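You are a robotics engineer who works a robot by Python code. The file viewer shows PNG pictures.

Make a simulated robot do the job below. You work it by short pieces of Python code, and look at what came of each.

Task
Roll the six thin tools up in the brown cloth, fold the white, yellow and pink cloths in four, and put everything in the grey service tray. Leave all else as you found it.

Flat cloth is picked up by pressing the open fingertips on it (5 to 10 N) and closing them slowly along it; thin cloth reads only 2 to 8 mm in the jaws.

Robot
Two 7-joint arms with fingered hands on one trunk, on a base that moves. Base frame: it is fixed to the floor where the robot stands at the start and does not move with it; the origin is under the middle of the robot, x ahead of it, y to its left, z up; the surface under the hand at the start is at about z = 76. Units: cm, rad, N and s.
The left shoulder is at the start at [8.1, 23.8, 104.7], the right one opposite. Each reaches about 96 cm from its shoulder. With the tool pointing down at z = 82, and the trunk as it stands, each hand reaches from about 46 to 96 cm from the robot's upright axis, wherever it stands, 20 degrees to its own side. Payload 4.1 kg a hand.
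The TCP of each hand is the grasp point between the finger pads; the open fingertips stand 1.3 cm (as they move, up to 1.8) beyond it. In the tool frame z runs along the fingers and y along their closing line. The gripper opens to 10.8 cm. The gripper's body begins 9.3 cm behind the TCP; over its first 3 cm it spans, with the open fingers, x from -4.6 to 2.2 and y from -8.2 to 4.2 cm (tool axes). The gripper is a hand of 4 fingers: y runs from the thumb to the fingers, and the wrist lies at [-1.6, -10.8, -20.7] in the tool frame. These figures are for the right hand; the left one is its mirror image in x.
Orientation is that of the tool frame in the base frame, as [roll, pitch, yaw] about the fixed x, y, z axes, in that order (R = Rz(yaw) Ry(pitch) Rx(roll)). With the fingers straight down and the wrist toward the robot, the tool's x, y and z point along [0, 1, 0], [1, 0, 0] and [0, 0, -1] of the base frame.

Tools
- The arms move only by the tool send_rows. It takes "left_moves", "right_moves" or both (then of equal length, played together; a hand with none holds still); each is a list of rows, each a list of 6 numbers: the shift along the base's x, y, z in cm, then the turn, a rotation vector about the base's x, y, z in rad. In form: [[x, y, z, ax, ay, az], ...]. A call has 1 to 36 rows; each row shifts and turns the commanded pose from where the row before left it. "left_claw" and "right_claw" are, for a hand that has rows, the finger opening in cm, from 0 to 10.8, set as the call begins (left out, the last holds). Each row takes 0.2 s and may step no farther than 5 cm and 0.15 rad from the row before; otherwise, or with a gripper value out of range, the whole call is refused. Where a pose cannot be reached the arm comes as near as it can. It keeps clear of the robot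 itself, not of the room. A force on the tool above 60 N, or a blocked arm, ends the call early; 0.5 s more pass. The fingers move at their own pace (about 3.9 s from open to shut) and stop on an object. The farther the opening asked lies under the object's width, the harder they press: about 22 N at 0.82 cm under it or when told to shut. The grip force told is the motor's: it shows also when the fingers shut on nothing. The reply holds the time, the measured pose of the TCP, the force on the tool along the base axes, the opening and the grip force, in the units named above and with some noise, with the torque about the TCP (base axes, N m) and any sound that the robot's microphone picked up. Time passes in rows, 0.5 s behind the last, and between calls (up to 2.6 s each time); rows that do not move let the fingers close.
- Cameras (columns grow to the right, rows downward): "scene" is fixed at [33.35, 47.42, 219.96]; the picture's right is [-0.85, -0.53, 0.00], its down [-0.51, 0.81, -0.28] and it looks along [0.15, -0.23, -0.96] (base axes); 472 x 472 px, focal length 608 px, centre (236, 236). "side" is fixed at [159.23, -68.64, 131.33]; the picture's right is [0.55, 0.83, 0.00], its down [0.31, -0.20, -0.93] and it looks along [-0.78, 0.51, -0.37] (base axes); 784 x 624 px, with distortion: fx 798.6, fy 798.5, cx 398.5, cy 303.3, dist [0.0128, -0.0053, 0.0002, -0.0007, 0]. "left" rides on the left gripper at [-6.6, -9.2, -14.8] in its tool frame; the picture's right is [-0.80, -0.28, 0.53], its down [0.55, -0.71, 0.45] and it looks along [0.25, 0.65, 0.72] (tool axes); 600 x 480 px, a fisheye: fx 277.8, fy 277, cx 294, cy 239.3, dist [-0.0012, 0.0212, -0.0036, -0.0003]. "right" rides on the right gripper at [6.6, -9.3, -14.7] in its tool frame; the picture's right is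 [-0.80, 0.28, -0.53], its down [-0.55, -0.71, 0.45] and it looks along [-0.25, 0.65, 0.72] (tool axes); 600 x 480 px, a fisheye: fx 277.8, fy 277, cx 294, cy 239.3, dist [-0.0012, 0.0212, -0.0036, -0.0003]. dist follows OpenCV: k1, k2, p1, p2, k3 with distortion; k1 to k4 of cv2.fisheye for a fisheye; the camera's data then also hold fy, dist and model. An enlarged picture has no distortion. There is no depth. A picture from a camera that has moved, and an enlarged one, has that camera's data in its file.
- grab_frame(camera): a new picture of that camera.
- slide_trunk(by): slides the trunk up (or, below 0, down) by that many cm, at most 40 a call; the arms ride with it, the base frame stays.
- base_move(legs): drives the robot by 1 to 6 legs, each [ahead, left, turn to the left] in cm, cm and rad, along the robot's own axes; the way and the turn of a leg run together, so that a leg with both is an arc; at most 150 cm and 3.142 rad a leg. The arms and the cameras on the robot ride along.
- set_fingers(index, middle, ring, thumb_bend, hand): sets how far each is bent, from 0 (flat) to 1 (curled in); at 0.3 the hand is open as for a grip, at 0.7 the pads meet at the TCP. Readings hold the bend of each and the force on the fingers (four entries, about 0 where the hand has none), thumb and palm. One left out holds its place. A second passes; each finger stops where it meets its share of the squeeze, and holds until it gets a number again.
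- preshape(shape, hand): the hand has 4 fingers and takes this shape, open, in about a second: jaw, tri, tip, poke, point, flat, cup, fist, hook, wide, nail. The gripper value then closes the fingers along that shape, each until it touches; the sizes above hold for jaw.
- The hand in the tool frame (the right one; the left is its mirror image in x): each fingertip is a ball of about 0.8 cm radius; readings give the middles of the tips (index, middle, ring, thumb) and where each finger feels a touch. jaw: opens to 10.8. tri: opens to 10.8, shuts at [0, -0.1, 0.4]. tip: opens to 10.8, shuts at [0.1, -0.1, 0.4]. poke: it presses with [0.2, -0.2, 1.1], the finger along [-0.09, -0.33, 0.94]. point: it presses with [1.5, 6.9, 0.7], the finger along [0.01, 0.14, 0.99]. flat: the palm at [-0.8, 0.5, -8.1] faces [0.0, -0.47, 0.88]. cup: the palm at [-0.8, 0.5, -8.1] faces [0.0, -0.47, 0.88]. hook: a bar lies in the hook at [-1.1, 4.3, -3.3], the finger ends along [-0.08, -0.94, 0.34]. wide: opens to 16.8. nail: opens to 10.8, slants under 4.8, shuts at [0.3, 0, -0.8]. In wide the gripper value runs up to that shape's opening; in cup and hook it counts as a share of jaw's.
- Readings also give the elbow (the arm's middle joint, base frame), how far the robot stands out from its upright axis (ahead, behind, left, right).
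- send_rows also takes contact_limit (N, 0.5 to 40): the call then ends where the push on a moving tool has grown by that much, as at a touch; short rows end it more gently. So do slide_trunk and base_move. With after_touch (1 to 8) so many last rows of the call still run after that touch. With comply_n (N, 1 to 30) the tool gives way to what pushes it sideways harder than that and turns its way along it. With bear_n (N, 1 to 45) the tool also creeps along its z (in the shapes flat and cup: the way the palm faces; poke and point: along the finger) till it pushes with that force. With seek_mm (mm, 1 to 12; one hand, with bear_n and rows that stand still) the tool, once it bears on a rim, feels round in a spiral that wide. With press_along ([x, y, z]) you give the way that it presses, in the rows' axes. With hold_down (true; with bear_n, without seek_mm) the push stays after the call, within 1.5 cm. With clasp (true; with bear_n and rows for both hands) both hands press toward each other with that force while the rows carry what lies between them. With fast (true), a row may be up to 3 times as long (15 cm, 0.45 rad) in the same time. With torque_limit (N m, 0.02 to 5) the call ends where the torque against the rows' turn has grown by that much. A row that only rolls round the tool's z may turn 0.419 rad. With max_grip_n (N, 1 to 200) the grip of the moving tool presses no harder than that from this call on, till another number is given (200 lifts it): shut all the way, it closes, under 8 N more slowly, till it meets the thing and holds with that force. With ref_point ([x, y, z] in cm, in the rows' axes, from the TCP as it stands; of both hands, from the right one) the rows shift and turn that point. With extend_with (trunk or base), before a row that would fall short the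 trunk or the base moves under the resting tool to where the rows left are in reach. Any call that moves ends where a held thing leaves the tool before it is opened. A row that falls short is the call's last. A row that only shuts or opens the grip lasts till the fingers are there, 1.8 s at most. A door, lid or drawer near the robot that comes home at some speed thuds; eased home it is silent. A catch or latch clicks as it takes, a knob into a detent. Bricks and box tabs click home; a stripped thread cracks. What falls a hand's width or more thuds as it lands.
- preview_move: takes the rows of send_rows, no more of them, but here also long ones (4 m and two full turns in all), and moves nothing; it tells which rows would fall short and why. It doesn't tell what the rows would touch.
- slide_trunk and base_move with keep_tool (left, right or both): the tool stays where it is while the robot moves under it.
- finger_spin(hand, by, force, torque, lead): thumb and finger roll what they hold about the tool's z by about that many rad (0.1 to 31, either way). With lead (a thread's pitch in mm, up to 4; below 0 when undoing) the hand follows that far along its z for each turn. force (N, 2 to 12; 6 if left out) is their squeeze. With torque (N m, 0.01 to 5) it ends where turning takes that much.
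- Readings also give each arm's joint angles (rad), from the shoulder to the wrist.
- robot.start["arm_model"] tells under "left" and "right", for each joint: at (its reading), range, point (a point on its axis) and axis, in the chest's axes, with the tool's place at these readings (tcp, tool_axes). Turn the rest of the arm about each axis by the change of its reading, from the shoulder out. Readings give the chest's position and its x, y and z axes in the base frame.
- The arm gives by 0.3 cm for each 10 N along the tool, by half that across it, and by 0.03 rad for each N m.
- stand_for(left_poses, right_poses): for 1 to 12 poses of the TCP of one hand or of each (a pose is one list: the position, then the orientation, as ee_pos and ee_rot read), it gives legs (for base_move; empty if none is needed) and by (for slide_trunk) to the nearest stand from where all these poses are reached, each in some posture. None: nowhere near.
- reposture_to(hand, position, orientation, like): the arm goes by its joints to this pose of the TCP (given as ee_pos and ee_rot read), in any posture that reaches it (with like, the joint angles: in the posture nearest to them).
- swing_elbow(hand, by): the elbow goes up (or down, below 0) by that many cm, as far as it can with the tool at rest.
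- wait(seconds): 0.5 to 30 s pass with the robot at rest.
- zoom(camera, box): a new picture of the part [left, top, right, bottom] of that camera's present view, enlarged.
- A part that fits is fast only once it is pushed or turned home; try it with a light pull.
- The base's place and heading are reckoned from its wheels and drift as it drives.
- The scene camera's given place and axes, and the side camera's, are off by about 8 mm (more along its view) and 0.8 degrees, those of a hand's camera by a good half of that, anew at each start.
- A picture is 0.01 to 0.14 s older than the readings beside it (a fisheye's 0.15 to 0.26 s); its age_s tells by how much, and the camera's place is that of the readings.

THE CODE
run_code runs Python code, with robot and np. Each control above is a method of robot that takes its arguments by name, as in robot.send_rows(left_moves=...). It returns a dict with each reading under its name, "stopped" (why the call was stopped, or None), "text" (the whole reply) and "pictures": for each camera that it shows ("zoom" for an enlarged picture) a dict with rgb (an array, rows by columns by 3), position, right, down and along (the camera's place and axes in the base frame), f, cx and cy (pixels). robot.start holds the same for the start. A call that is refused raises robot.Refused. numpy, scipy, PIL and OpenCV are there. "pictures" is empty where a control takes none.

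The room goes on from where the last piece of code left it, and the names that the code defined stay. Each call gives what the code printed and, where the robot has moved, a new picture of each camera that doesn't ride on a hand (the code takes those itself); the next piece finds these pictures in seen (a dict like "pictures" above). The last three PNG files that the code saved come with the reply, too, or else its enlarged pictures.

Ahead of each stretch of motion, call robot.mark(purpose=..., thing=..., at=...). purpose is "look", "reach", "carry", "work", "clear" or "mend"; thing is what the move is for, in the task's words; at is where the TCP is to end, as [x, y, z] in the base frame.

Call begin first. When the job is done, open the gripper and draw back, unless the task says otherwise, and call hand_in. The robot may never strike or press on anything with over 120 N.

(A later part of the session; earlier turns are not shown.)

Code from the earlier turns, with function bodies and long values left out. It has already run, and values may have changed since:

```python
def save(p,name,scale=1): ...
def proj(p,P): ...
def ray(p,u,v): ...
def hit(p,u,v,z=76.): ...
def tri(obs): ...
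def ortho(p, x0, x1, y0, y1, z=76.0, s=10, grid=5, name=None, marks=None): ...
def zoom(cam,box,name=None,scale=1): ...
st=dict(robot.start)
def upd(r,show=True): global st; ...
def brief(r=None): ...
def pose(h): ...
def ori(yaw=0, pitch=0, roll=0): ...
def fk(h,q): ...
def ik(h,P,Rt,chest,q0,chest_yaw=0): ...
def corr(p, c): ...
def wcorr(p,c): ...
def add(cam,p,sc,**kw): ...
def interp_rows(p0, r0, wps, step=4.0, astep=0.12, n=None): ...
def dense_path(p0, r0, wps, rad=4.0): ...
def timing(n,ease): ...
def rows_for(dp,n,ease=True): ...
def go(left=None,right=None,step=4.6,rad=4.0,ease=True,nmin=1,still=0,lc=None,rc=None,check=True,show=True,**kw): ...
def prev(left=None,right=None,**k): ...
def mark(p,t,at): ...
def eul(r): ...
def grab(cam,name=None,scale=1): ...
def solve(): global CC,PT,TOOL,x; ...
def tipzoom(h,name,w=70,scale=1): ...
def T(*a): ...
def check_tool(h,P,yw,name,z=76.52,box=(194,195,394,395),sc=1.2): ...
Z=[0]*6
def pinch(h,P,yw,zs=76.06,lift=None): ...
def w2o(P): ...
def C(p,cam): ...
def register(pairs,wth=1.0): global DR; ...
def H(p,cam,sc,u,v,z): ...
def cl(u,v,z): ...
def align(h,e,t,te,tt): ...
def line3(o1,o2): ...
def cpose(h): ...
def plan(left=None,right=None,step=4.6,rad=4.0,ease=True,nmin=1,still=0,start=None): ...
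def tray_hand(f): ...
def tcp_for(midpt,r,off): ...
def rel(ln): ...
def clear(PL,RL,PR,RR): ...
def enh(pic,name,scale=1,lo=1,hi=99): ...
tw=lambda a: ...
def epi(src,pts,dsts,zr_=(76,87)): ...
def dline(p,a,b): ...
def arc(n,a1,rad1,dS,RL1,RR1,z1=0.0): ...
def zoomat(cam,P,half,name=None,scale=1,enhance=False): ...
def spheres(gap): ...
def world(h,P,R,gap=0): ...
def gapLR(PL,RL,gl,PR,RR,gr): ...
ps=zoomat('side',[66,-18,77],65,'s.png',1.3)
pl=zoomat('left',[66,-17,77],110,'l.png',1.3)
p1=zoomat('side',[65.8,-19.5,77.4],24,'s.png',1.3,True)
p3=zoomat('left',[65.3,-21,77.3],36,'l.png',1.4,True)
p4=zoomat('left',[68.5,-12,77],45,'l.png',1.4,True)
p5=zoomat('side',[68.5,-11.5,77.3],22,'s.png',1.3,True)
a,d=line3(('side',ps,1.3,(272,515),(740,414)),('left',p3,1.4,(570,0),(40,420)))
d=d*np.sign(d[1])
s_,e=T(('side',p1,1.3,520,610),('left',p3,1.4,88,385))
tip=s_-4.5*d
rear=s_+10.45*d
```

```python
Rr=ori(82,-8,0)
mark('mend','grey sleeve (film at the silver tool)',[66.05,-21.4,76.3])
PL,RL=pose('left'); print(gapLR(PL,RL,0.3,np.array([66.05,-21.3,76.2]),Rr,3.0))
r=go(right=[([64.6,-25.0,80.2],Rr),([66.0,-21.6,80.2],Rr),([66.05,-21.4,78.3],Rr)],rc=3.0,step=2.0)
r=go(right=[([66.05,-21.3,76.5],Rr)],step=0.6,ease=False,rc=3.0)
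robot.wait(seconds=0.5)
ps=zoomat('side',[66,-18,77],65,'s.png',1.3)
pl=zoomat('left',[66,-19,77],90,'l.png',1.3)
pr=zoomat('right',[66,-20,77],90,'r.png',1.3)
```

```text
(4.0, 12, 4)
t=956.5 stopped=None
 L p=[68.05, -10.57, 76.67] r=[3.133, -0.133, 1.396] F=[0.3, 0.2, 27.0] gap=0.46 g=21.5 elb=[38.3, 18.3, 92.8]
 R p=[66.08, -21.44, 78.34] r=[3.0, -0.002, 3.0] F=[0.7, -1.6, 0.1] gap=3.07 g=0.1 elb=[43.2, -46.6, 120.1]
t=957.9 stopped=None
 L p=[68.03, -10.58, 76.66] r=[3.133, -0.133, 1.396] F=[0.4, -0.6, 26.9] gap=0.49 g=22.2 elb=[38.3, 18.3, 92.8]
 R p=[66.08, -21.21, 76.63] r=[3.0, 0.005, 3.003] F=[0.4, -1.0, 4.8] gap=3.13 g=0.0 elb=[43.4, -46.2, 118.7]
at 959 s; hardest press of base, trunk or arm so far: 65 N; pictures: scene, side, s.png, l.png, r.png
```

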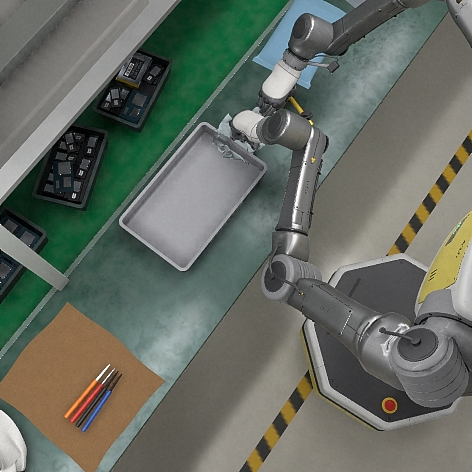

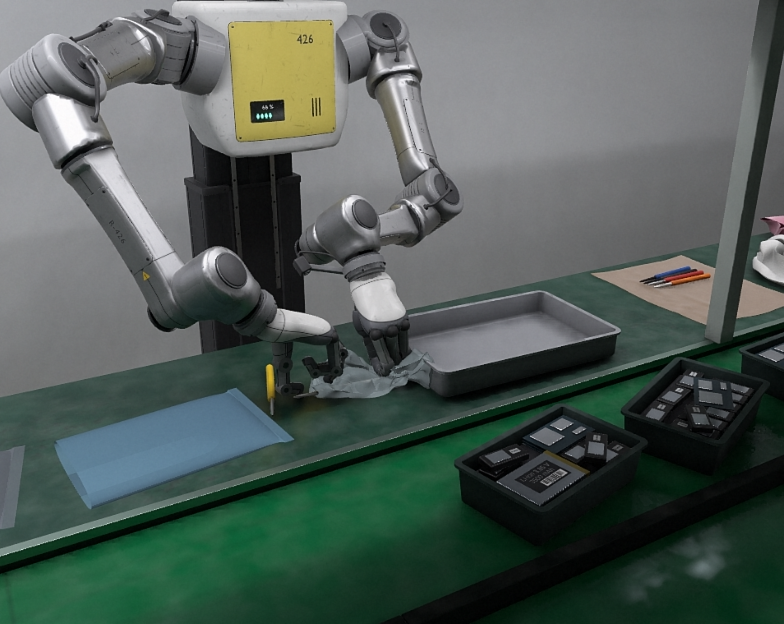

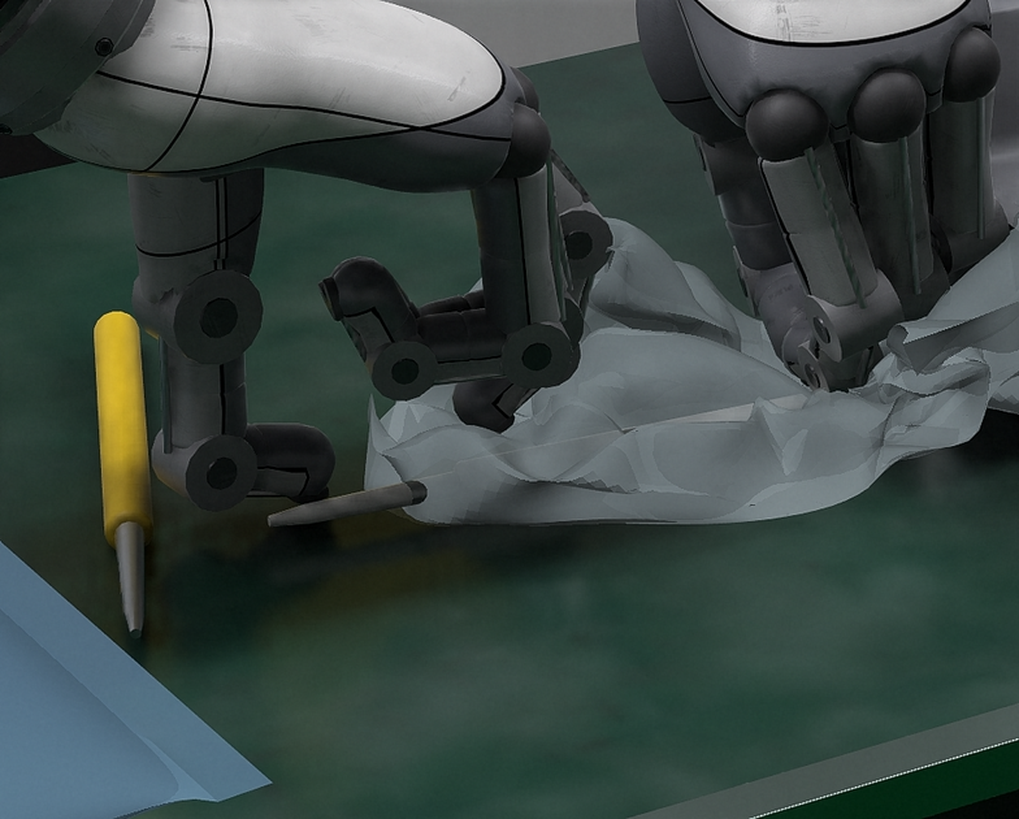

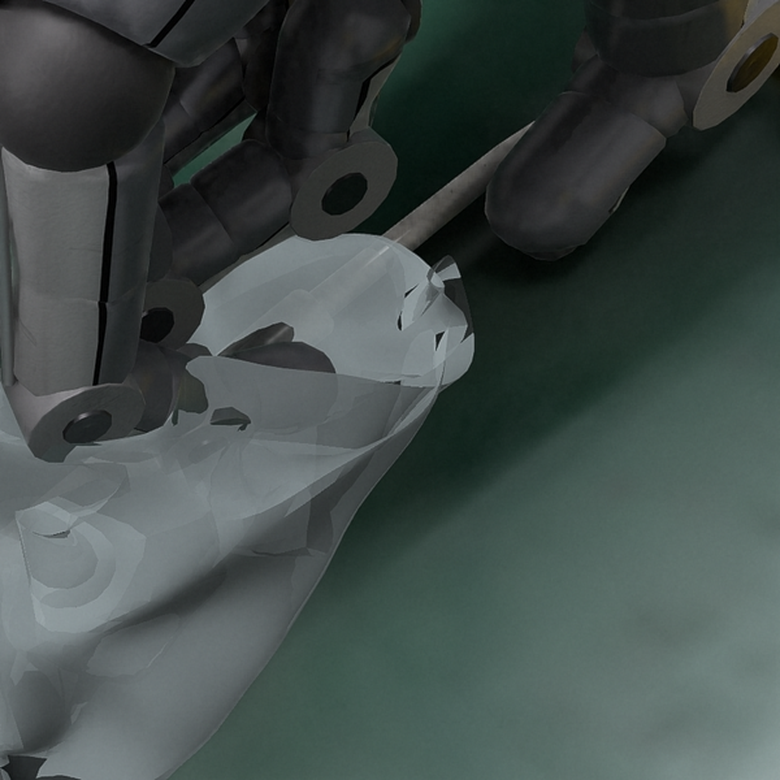

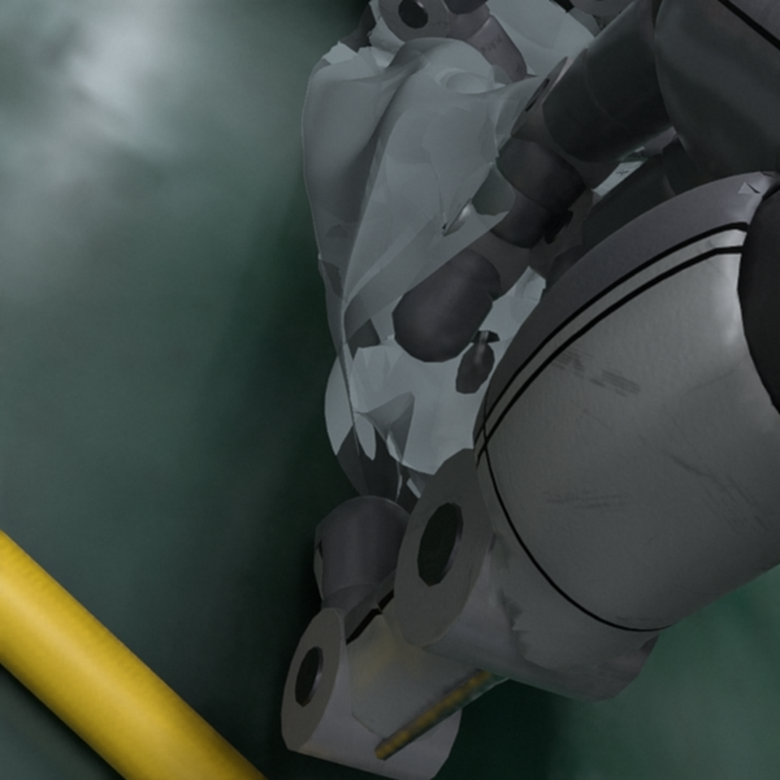

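```python
r=upd(robot.send_rows(right_moves=[Z]*9,right_claw=0,max_grip_n=25,bear_n=6))
P0,_=pose('right')
r=go(right=[([65.9,-22.3,76.7],Rr),([65.6,-25.3,77.7],Rr)],step=0.6,ease=False,still=2,rc=0)
robot.wait(seconds=0.5)
ps=zoomat('side',[66,-20,77],65,'s.png',1.3)
pl=zoomat('left',[66,-21,77],80,'l.png',1.3)
```

```text
t=967.2 stopped=None
 L p=[67.98, -10.57, 76.51] r=[3.136, -0.131, 1.395] F=[-0.3, 1.5, 27.0] gap=0.51 g=21.7 elb=[38.3, 18.3, 92.8]
 R p=[66.04, -21.19, 76.23] r=[3.0, 0.005, 3.003] F=[-0.8, -0.6, 5.6] gap=0.1 g=22.6 elb=[43.4, -46.2, 118.3]
t=969.7 stopped=stopped in row 8 (right hand): the held thing left the tool; the commanded pose is now the measured one
 L p=[67.98, -10.67, 76.51] r=[3.136, -0.133, 1.39] F=[-1.5, -1.1, 26.4] gap=0.47 g=21.3 elb=[38.3, 18.2, 92.8]
 R p=[65.77, -24.57, 77.61] r=[3.006, -0.002, 3.004] F=[2.8, 5.2, -1.8] gap=0.0 g=22.0 elb=[42.2, -47.7, 119.7]
at 971 s; hardest press of base, trunk or arm so far: 65 N; pictures: scene, side, s.png, l.png
```

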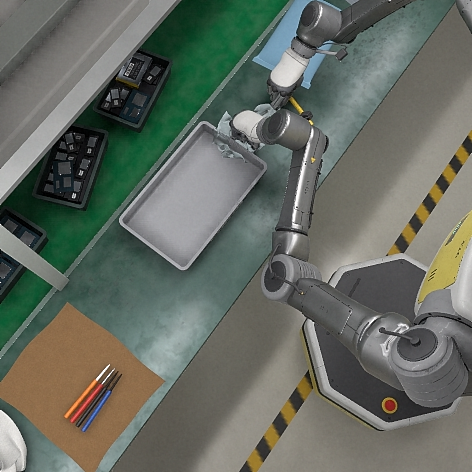

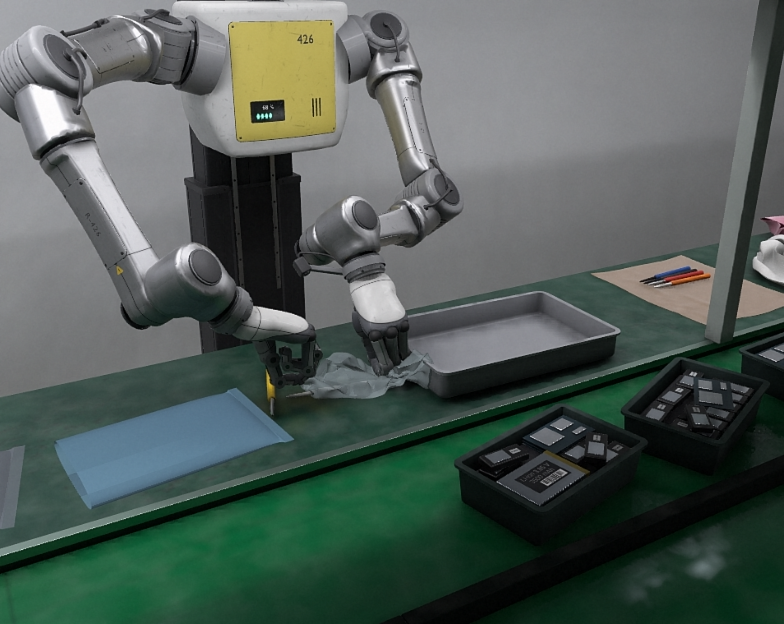

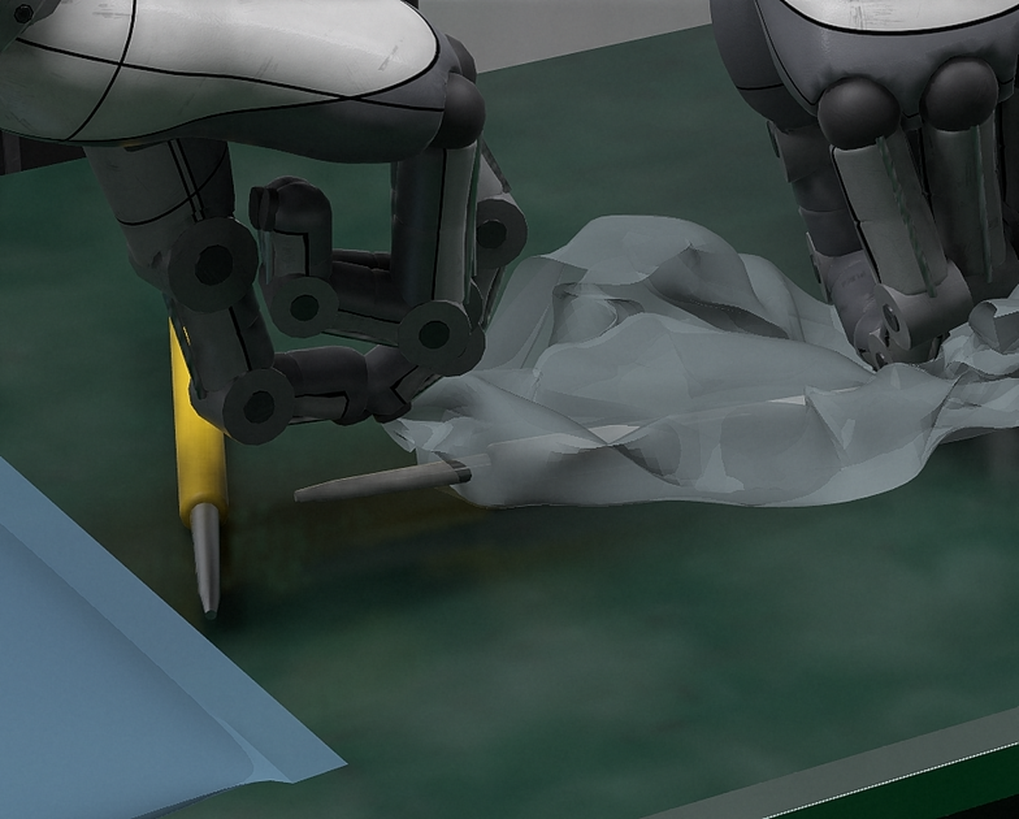

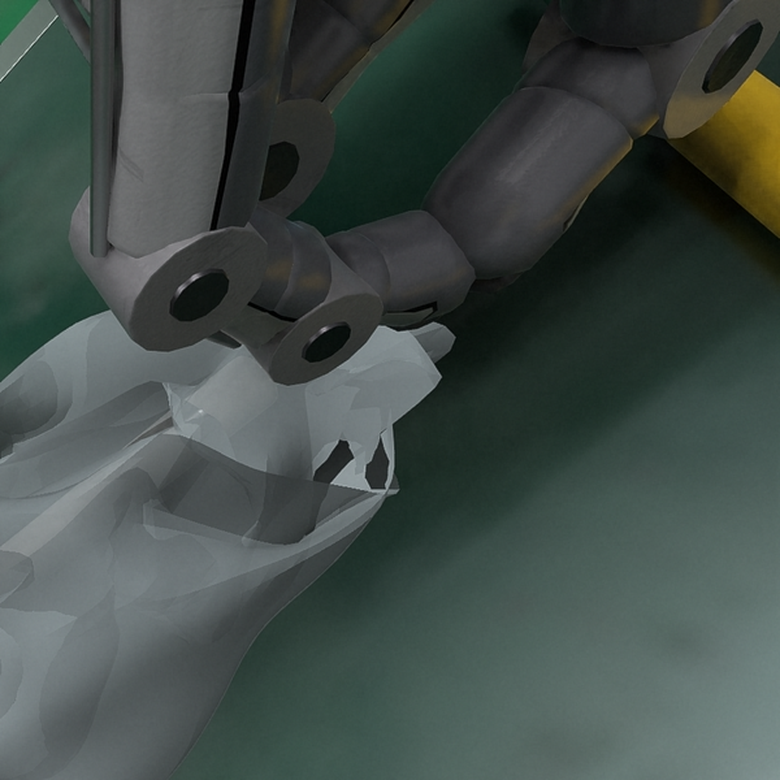

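```python
r=upd(robot.wait(seconds=0.6)); print(st['right_mean force'],st['left_mean force'],st['right_fingertips'],st['left_fingertips'])
p1=zoomat('side',[66,-22.5,77.4],24,'s.png',1.3,True)
p2=zoomat('right',[66,-22,77.5],60,'r.png',1.4,True)
p3=zoomat('left',[66.5,-21,77.5],50,'l.png',1.4,True)
```

```text
t=974.1 stopped=None
 L p=[68.01, -10.65, 76.49] r=[3.136, -0.131, 1.39] F=[-2.0, -1.4, 27.9] gap=0.39 g=22.4 elb=[38.3, 18.2, 92.8]
 R p=[65.78, -24.49, 77.64] r=[3.006, -0.002, 3.004] F=[2.5, 4.2, -1.8] gap=0.0 g=22.4 elb=[42.3, -47.6, 119.7]
[2.52, 4.12, -1.74] [-1.97, -1.59, 28.02] [[0.21, 1.43, -0.78], [-0.96, -0.13, -6.42], [-2.64, -0.51, -7.2], [0.39, 0.4, -0.99]] [[-0.49, 0.39, -1.15], [0.88, -0.21, -6.43], [2.7, -0.54, -7.12], [-0.28, -0.63, -1.06]]
at 976 s; hardest press of base, trunk or arm so far: 65 N; pictures: scene, side, s.png, r.png, l.png
```

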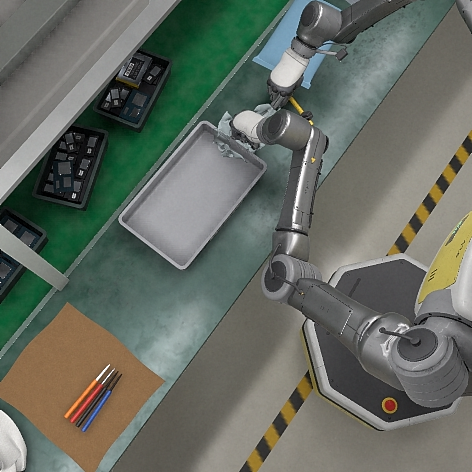

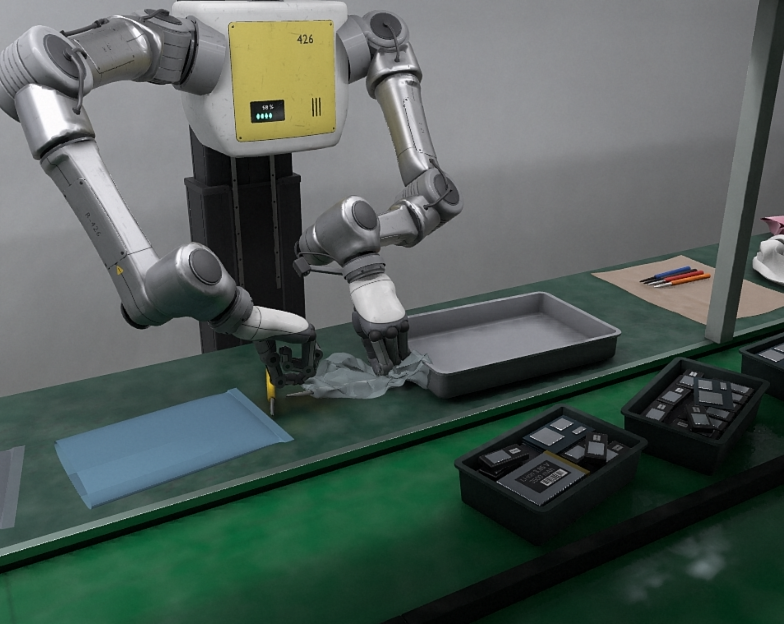

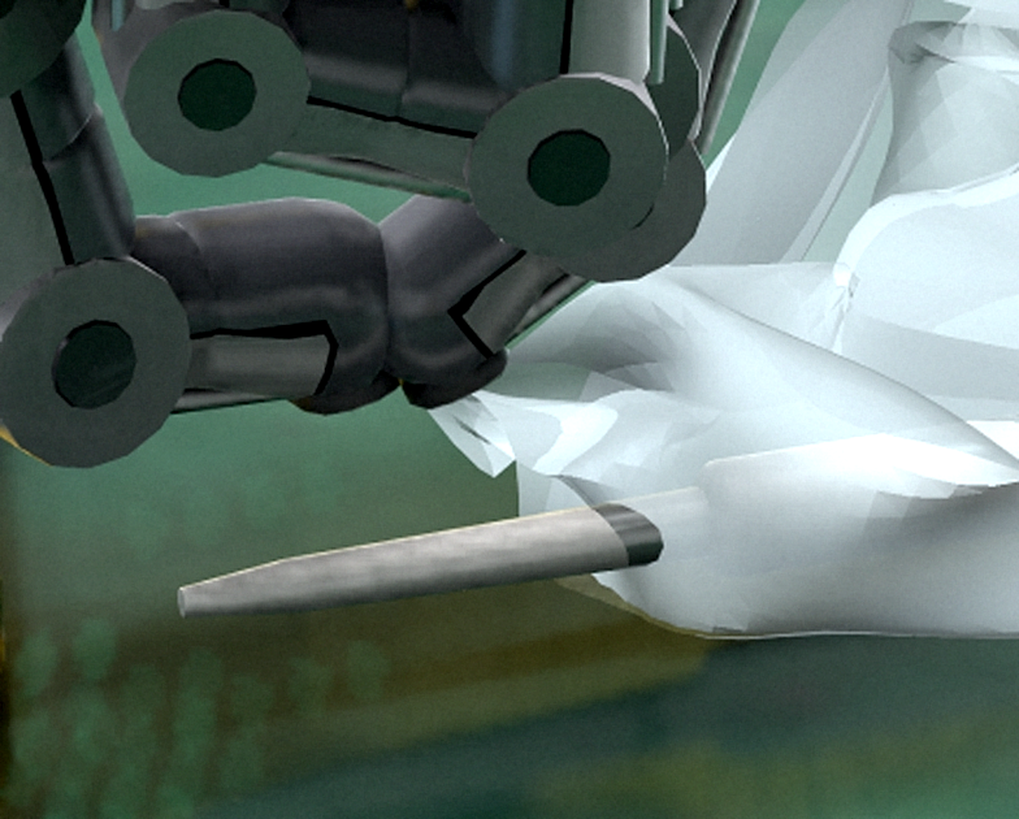

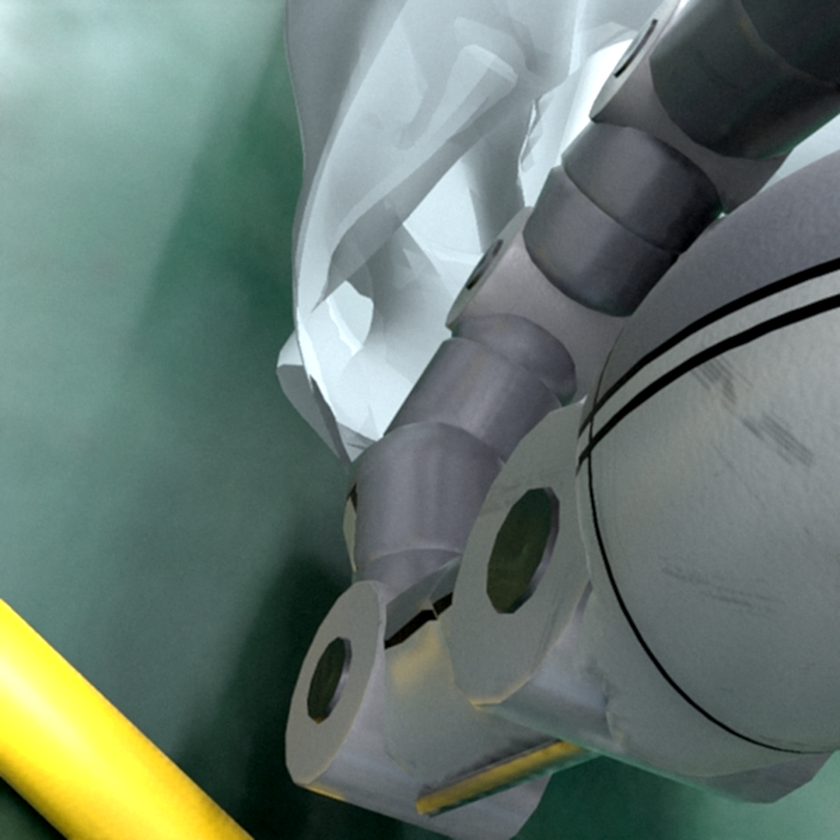

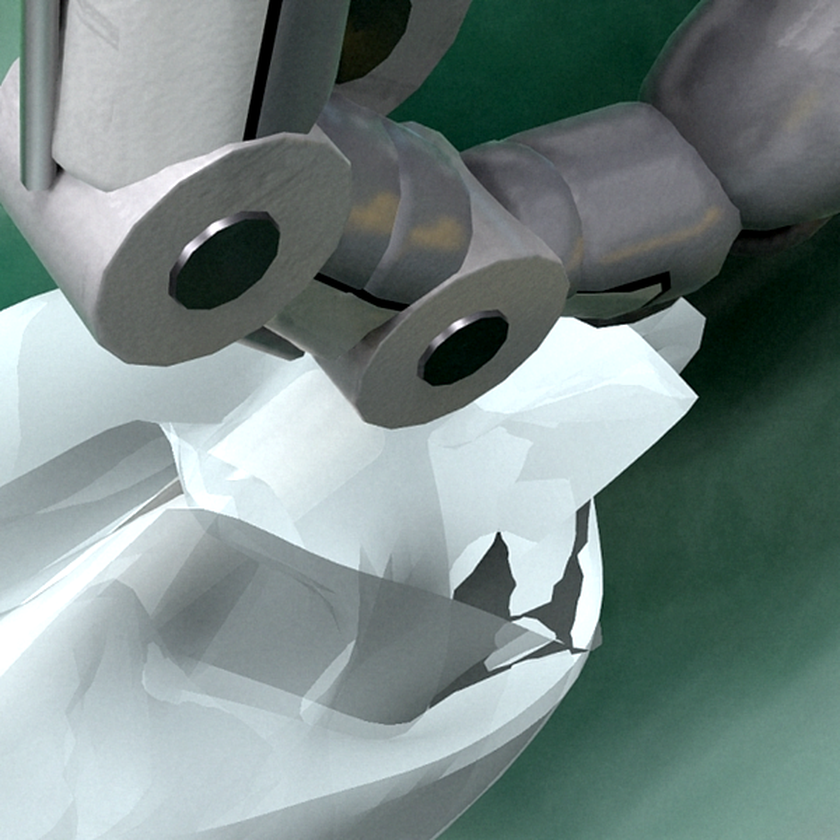

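```python
for z in (76.5,76.7,76.9): print(z,H(p1,'side',1.3,183,602,z),H(p1,'side',1.3,710,512,z),H(p1,'side',1.3,630,535,z))
print('shoulder',T(('side',p1,1.3,712,512),('left',p3,1.4,355,400)))
print('corner',T(('side',p1,1.3,430,412),('left',p3,1.4,700,315)), T(('side',p1,1.3,495,472),('left',p3,1.4,697,398)))
P,R=pose('right'); print(np.round(P+R.apply(np.array(st['right_fingertips'])),2))
P,R=pose('left'); print(np.round(P+R.apply(np.array(st['left_fingertips'])),2))
p4=zoomat('left',[68.5,-13,77],60,'l.png',1.4,True)
p5=zoomat('side',[68.5,-13.5,77.3],30,'s.png',1.3,True)
```

```text
76.5 [ 65.94377844 -25.56893747  76.5       ] [ 66.85426645 -21.11464549  76.5       ] [ 66.86305068 -21.87380304  76.5       ]
76.7 [ 66.28511012 -25.71911093  76.7       ] [ 67.19226955 -21.28110306  76.7       ] [ 67.20102166 -22.03748527  76.7       ]
76.9 [ 66.6264418  -25.86928438  76.9       ] [ 67.53027264 -21.44756064  76.9       ] [ 67.53899264 -22.2011675   76.9       ]
shoulder (array([ 67.53, -21.54,  76.92]), array([0.09, 0.09]))
corner (array([ 65.44, -23.14,  77.39]), array([0.13, 0.13])) (array([ 65.41, -22.72,  76.7 ]), array([0.28, 0.28]))
[[ 65.75 -23.16  78.61]
 [ 66.61 -25.61  83.98]
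 [ 68.21 -26.32  84.7 ]
 [ 65.43 -24.18  78.68]]
[[ 68.27 -11.34  77.57]
 [ 67.77 -10.57  82.98]
 [ 67.75  -8.83  83.9 ]
 [ 67.31 -10.94  77.5 ]]
at 980 s; hardest press of base, trunk or arm so far: 65 N; pictures: l.png, s.png
```

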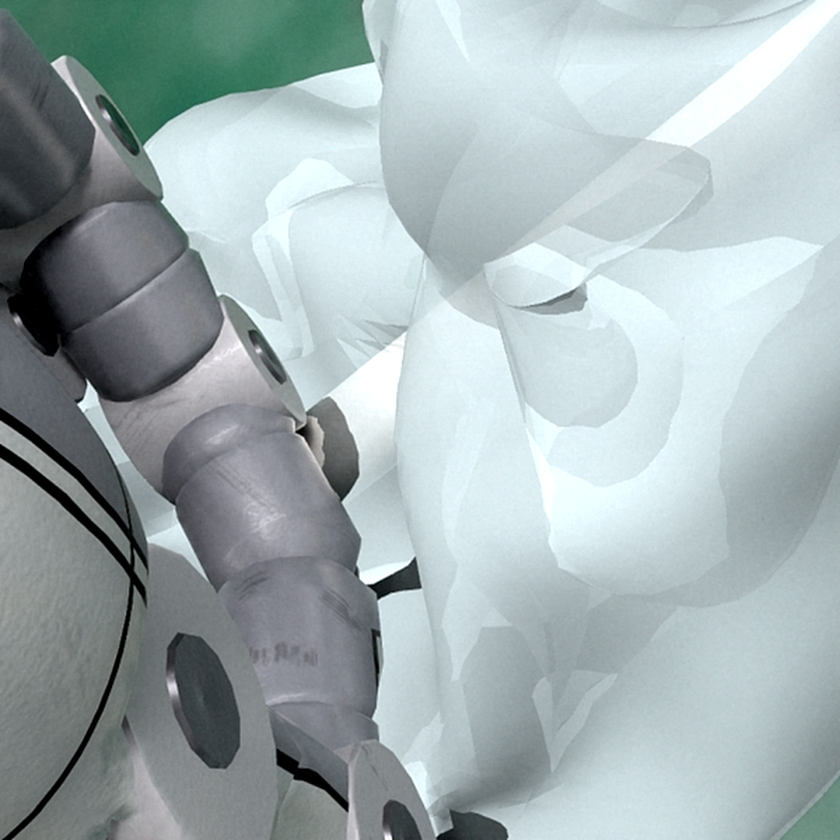

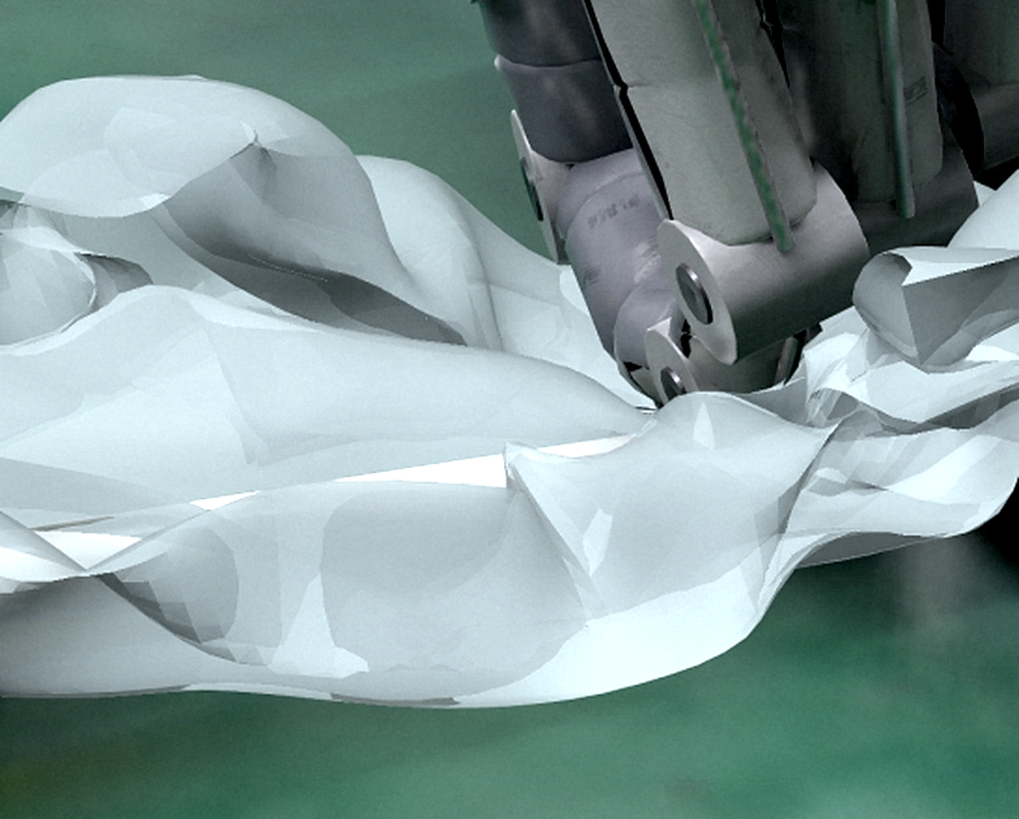

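```python
mark('mend','grey sleeve (film at the silver tool)',[66,-2,88])
PL,RL=pose('left')
r=go(left=[([68.0,-10.6,77.6],RL)],step=0.8,ease=False,lc=2.6,still=3)
r=go(left=[([67.8,-10.8,82.5],RL),([66,-2,88],ori(-10,0,-10))],step=2.0,lc=2.6)
robot.wait(seconds=0.5)
ps=zoomat('side',[66,-17,78],70,'s.png',1.3)
pl=grab('left','l.png',1.5)
```

```text
t=981.6 stopped=None
 L p=[67.92, -10.38, 77.76] r=[3.138, -0.136, 1.395] F=[-2.0, -3.3, 3.3] gap=1.32 g=4.9 elb=[38.5, 18.5, 92.9]
 R p=[65.87, -24.64, 77.57] r=[3.004, -0.002, 3.004] F=[2.5, 1.6, -1.0] gap=0.0 g=22.3 elb=[42.2, -47.8, 119.8]
t=983.2 stopped=stopped in row 6 (left hand): the held thing left the tool; the commanded pose is now the measured one
 L p=[66.81, -5.8, 85.44] r=[3.14, 0.038, 1.393] F=[0.7, -0.9, -1.7] gap=2.49 g=0.0 elb=[40.3, 26.1, 94.3]
 R p=[65.82, -24.74, 77.54] r=[3.005, -0.004, 3.002] F=[2.2, -1.9, -0.6] gap=0.0 g=10.9 elb=[42.1, -47.9, 119.8]
at 984 s; hardest press of base, trunk or arm so far: 65 N; pictures: scene, side, s.png, l.png
```

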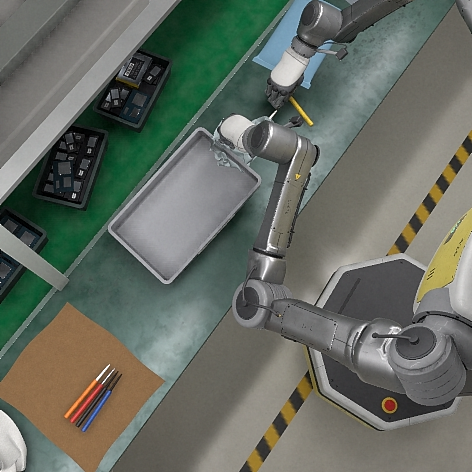

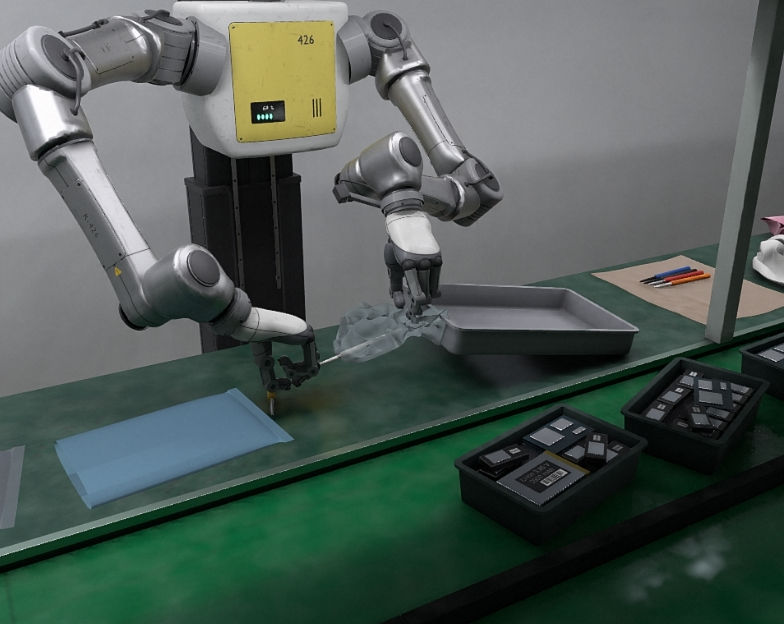

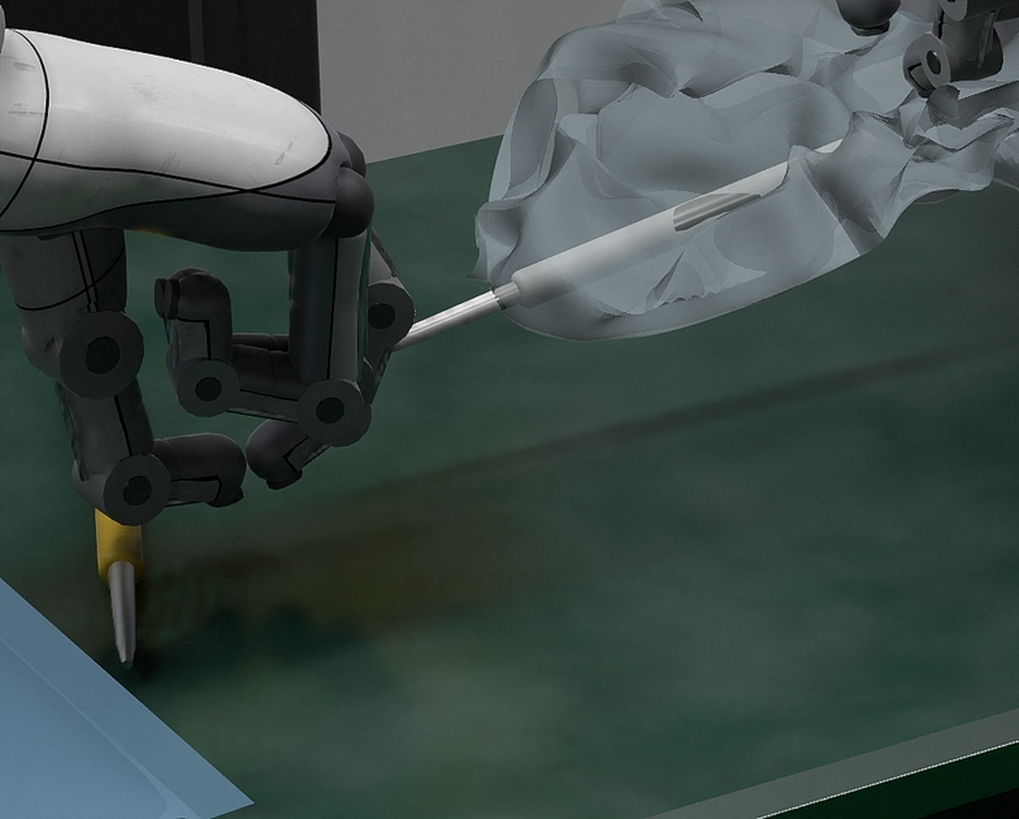

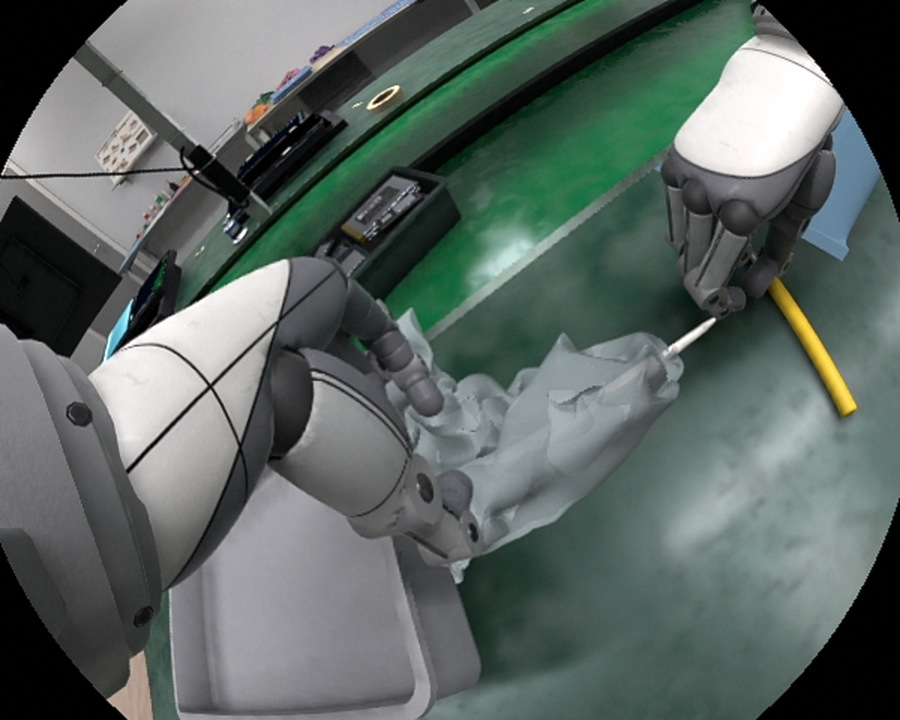

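```python
p1=zoomat('side',[68,-5,84],40,'s.png',1.3,True)
p2=zoomat('right',[68,-6,84],80,'r.png',1.4,True)
p3=zoomat('scene',[68,-4,84],36,'c.png',1.6,True)
P,R=pose('left'); print(np.round(P+R.apply(np.array(st['left_fingertips'])),2),st['left_finger forces'],st['left_touch'])
```

```text
[[68.62 -6.25 86.24]
 [66.59 -4.62 90.47]
 [66.5  -2.75 91.41]
 [64.62 -5.38 86.38]] [0.0, 0.0, 0.0, 0.0, 0.0, 0.0] [[-0.72, 0.79, -0.06], None, None, None]
at 989 s; hardest press of base, trunk or arm so far: 65 N; pictures: s.png, r.png, c.png
```

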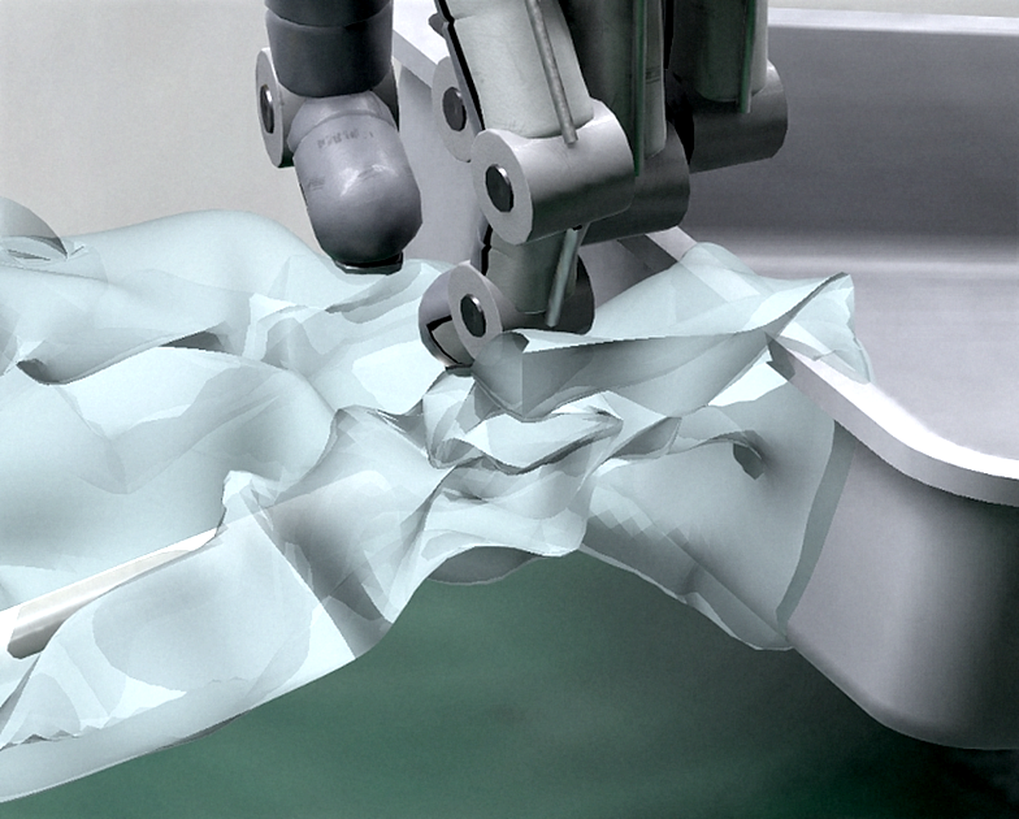

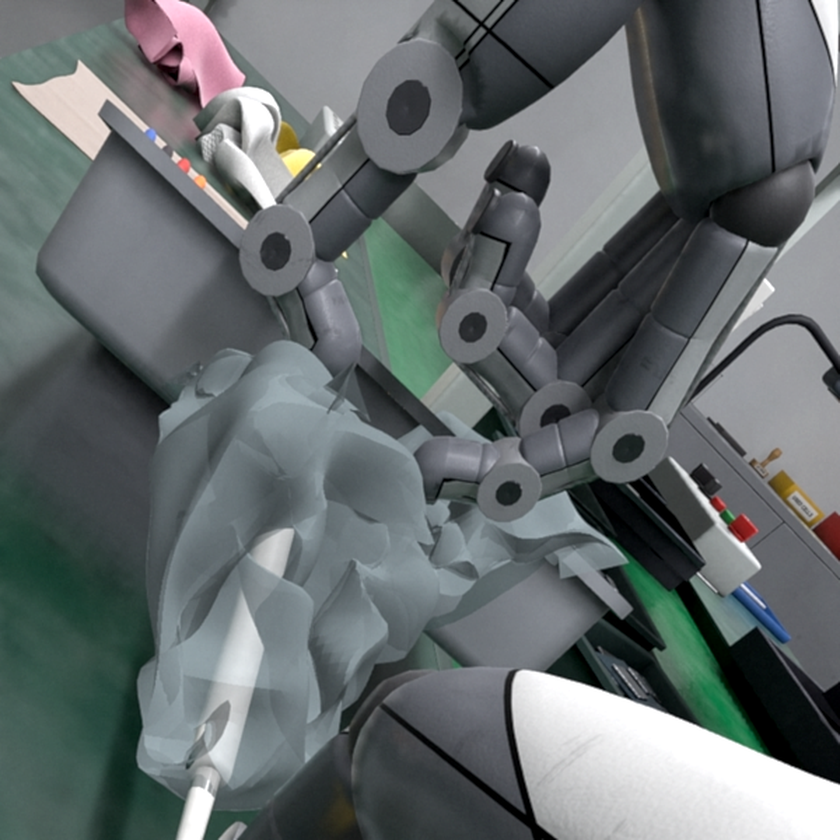

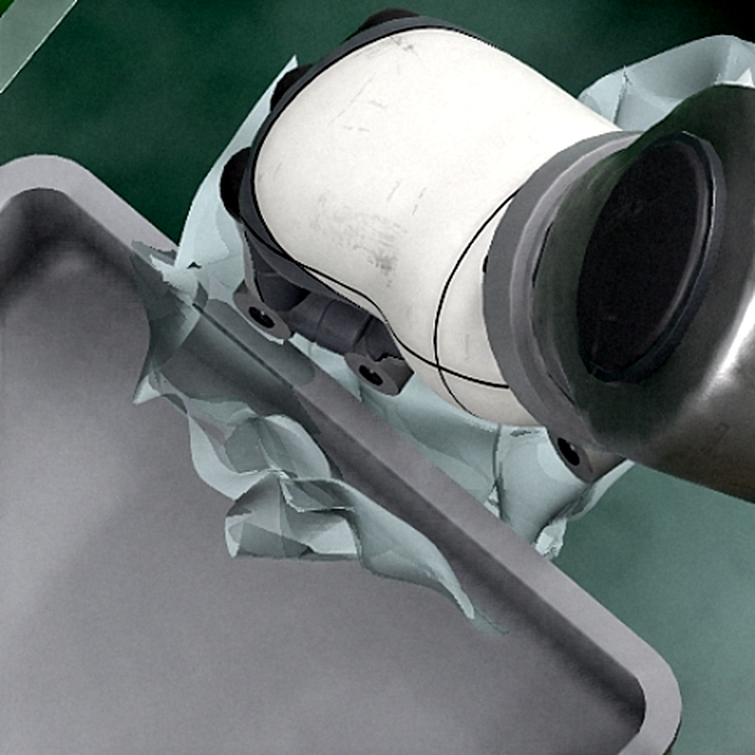

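```python
mark('mend','grey service tray',[65.5,0.5,80.3])
RL=ori(-8,0,3)
r=go(left=[([65.8,-0.5,83.2],RL),([65.5,0.5,80.3],RL)],step=1.2,lc=2.6)
r=upd(robot.send_rows(left_moves=[Z]*8,left_claw=7.0))
robot.wait(seconds=0.5)
ps=zoomat('side',[66,-5,79],70,'s.png',1.3)
pr=zoomat('right',[66,-5,79],90,'r.png',1.3)
pc=grab('scene'); o=ortho(C(pc,'scene'),50,90,-25,45,80.6,12,5,'o.png')
```

```text
t=991.3 stopped=None
 L p=[65.49, 0.43, 80.25] r=[3.14, -0.054, 1.435] F=[-0.6, -0.3, 0.4] gap=2.64 g=0.1 elb=[37.3, 30.3, 91.9]
 R p=[65.84, -24.81, 77.52] r=[3.005, -0.004, 3.002] F=[1.8, -1.9, -0.9] gap=0.29 g=3.1 elb=[42.1, -47.9, 119.8]
t=994.9 stopped=None
 L p=[65.47, 0.41, 80.35] r=[3.138, -0.054, 1.433] F=[-0.3, -0.1, 3.0] gap=6.99 g=0.2 elb=[37.3, 30.3, 91.9]
 R p=[65.82, -24.82, 77.52] r=[3.005, -0.004, 3.002] F=[1.8, -1.8, -0.9] gap=0.31 g=3.7 elb=[42.1, -47.9, 119.8]
at 996 s; hardest press of base, trunk or arm so far: 65 N; pictures: scene, side, s.png, r.png, o.png
```

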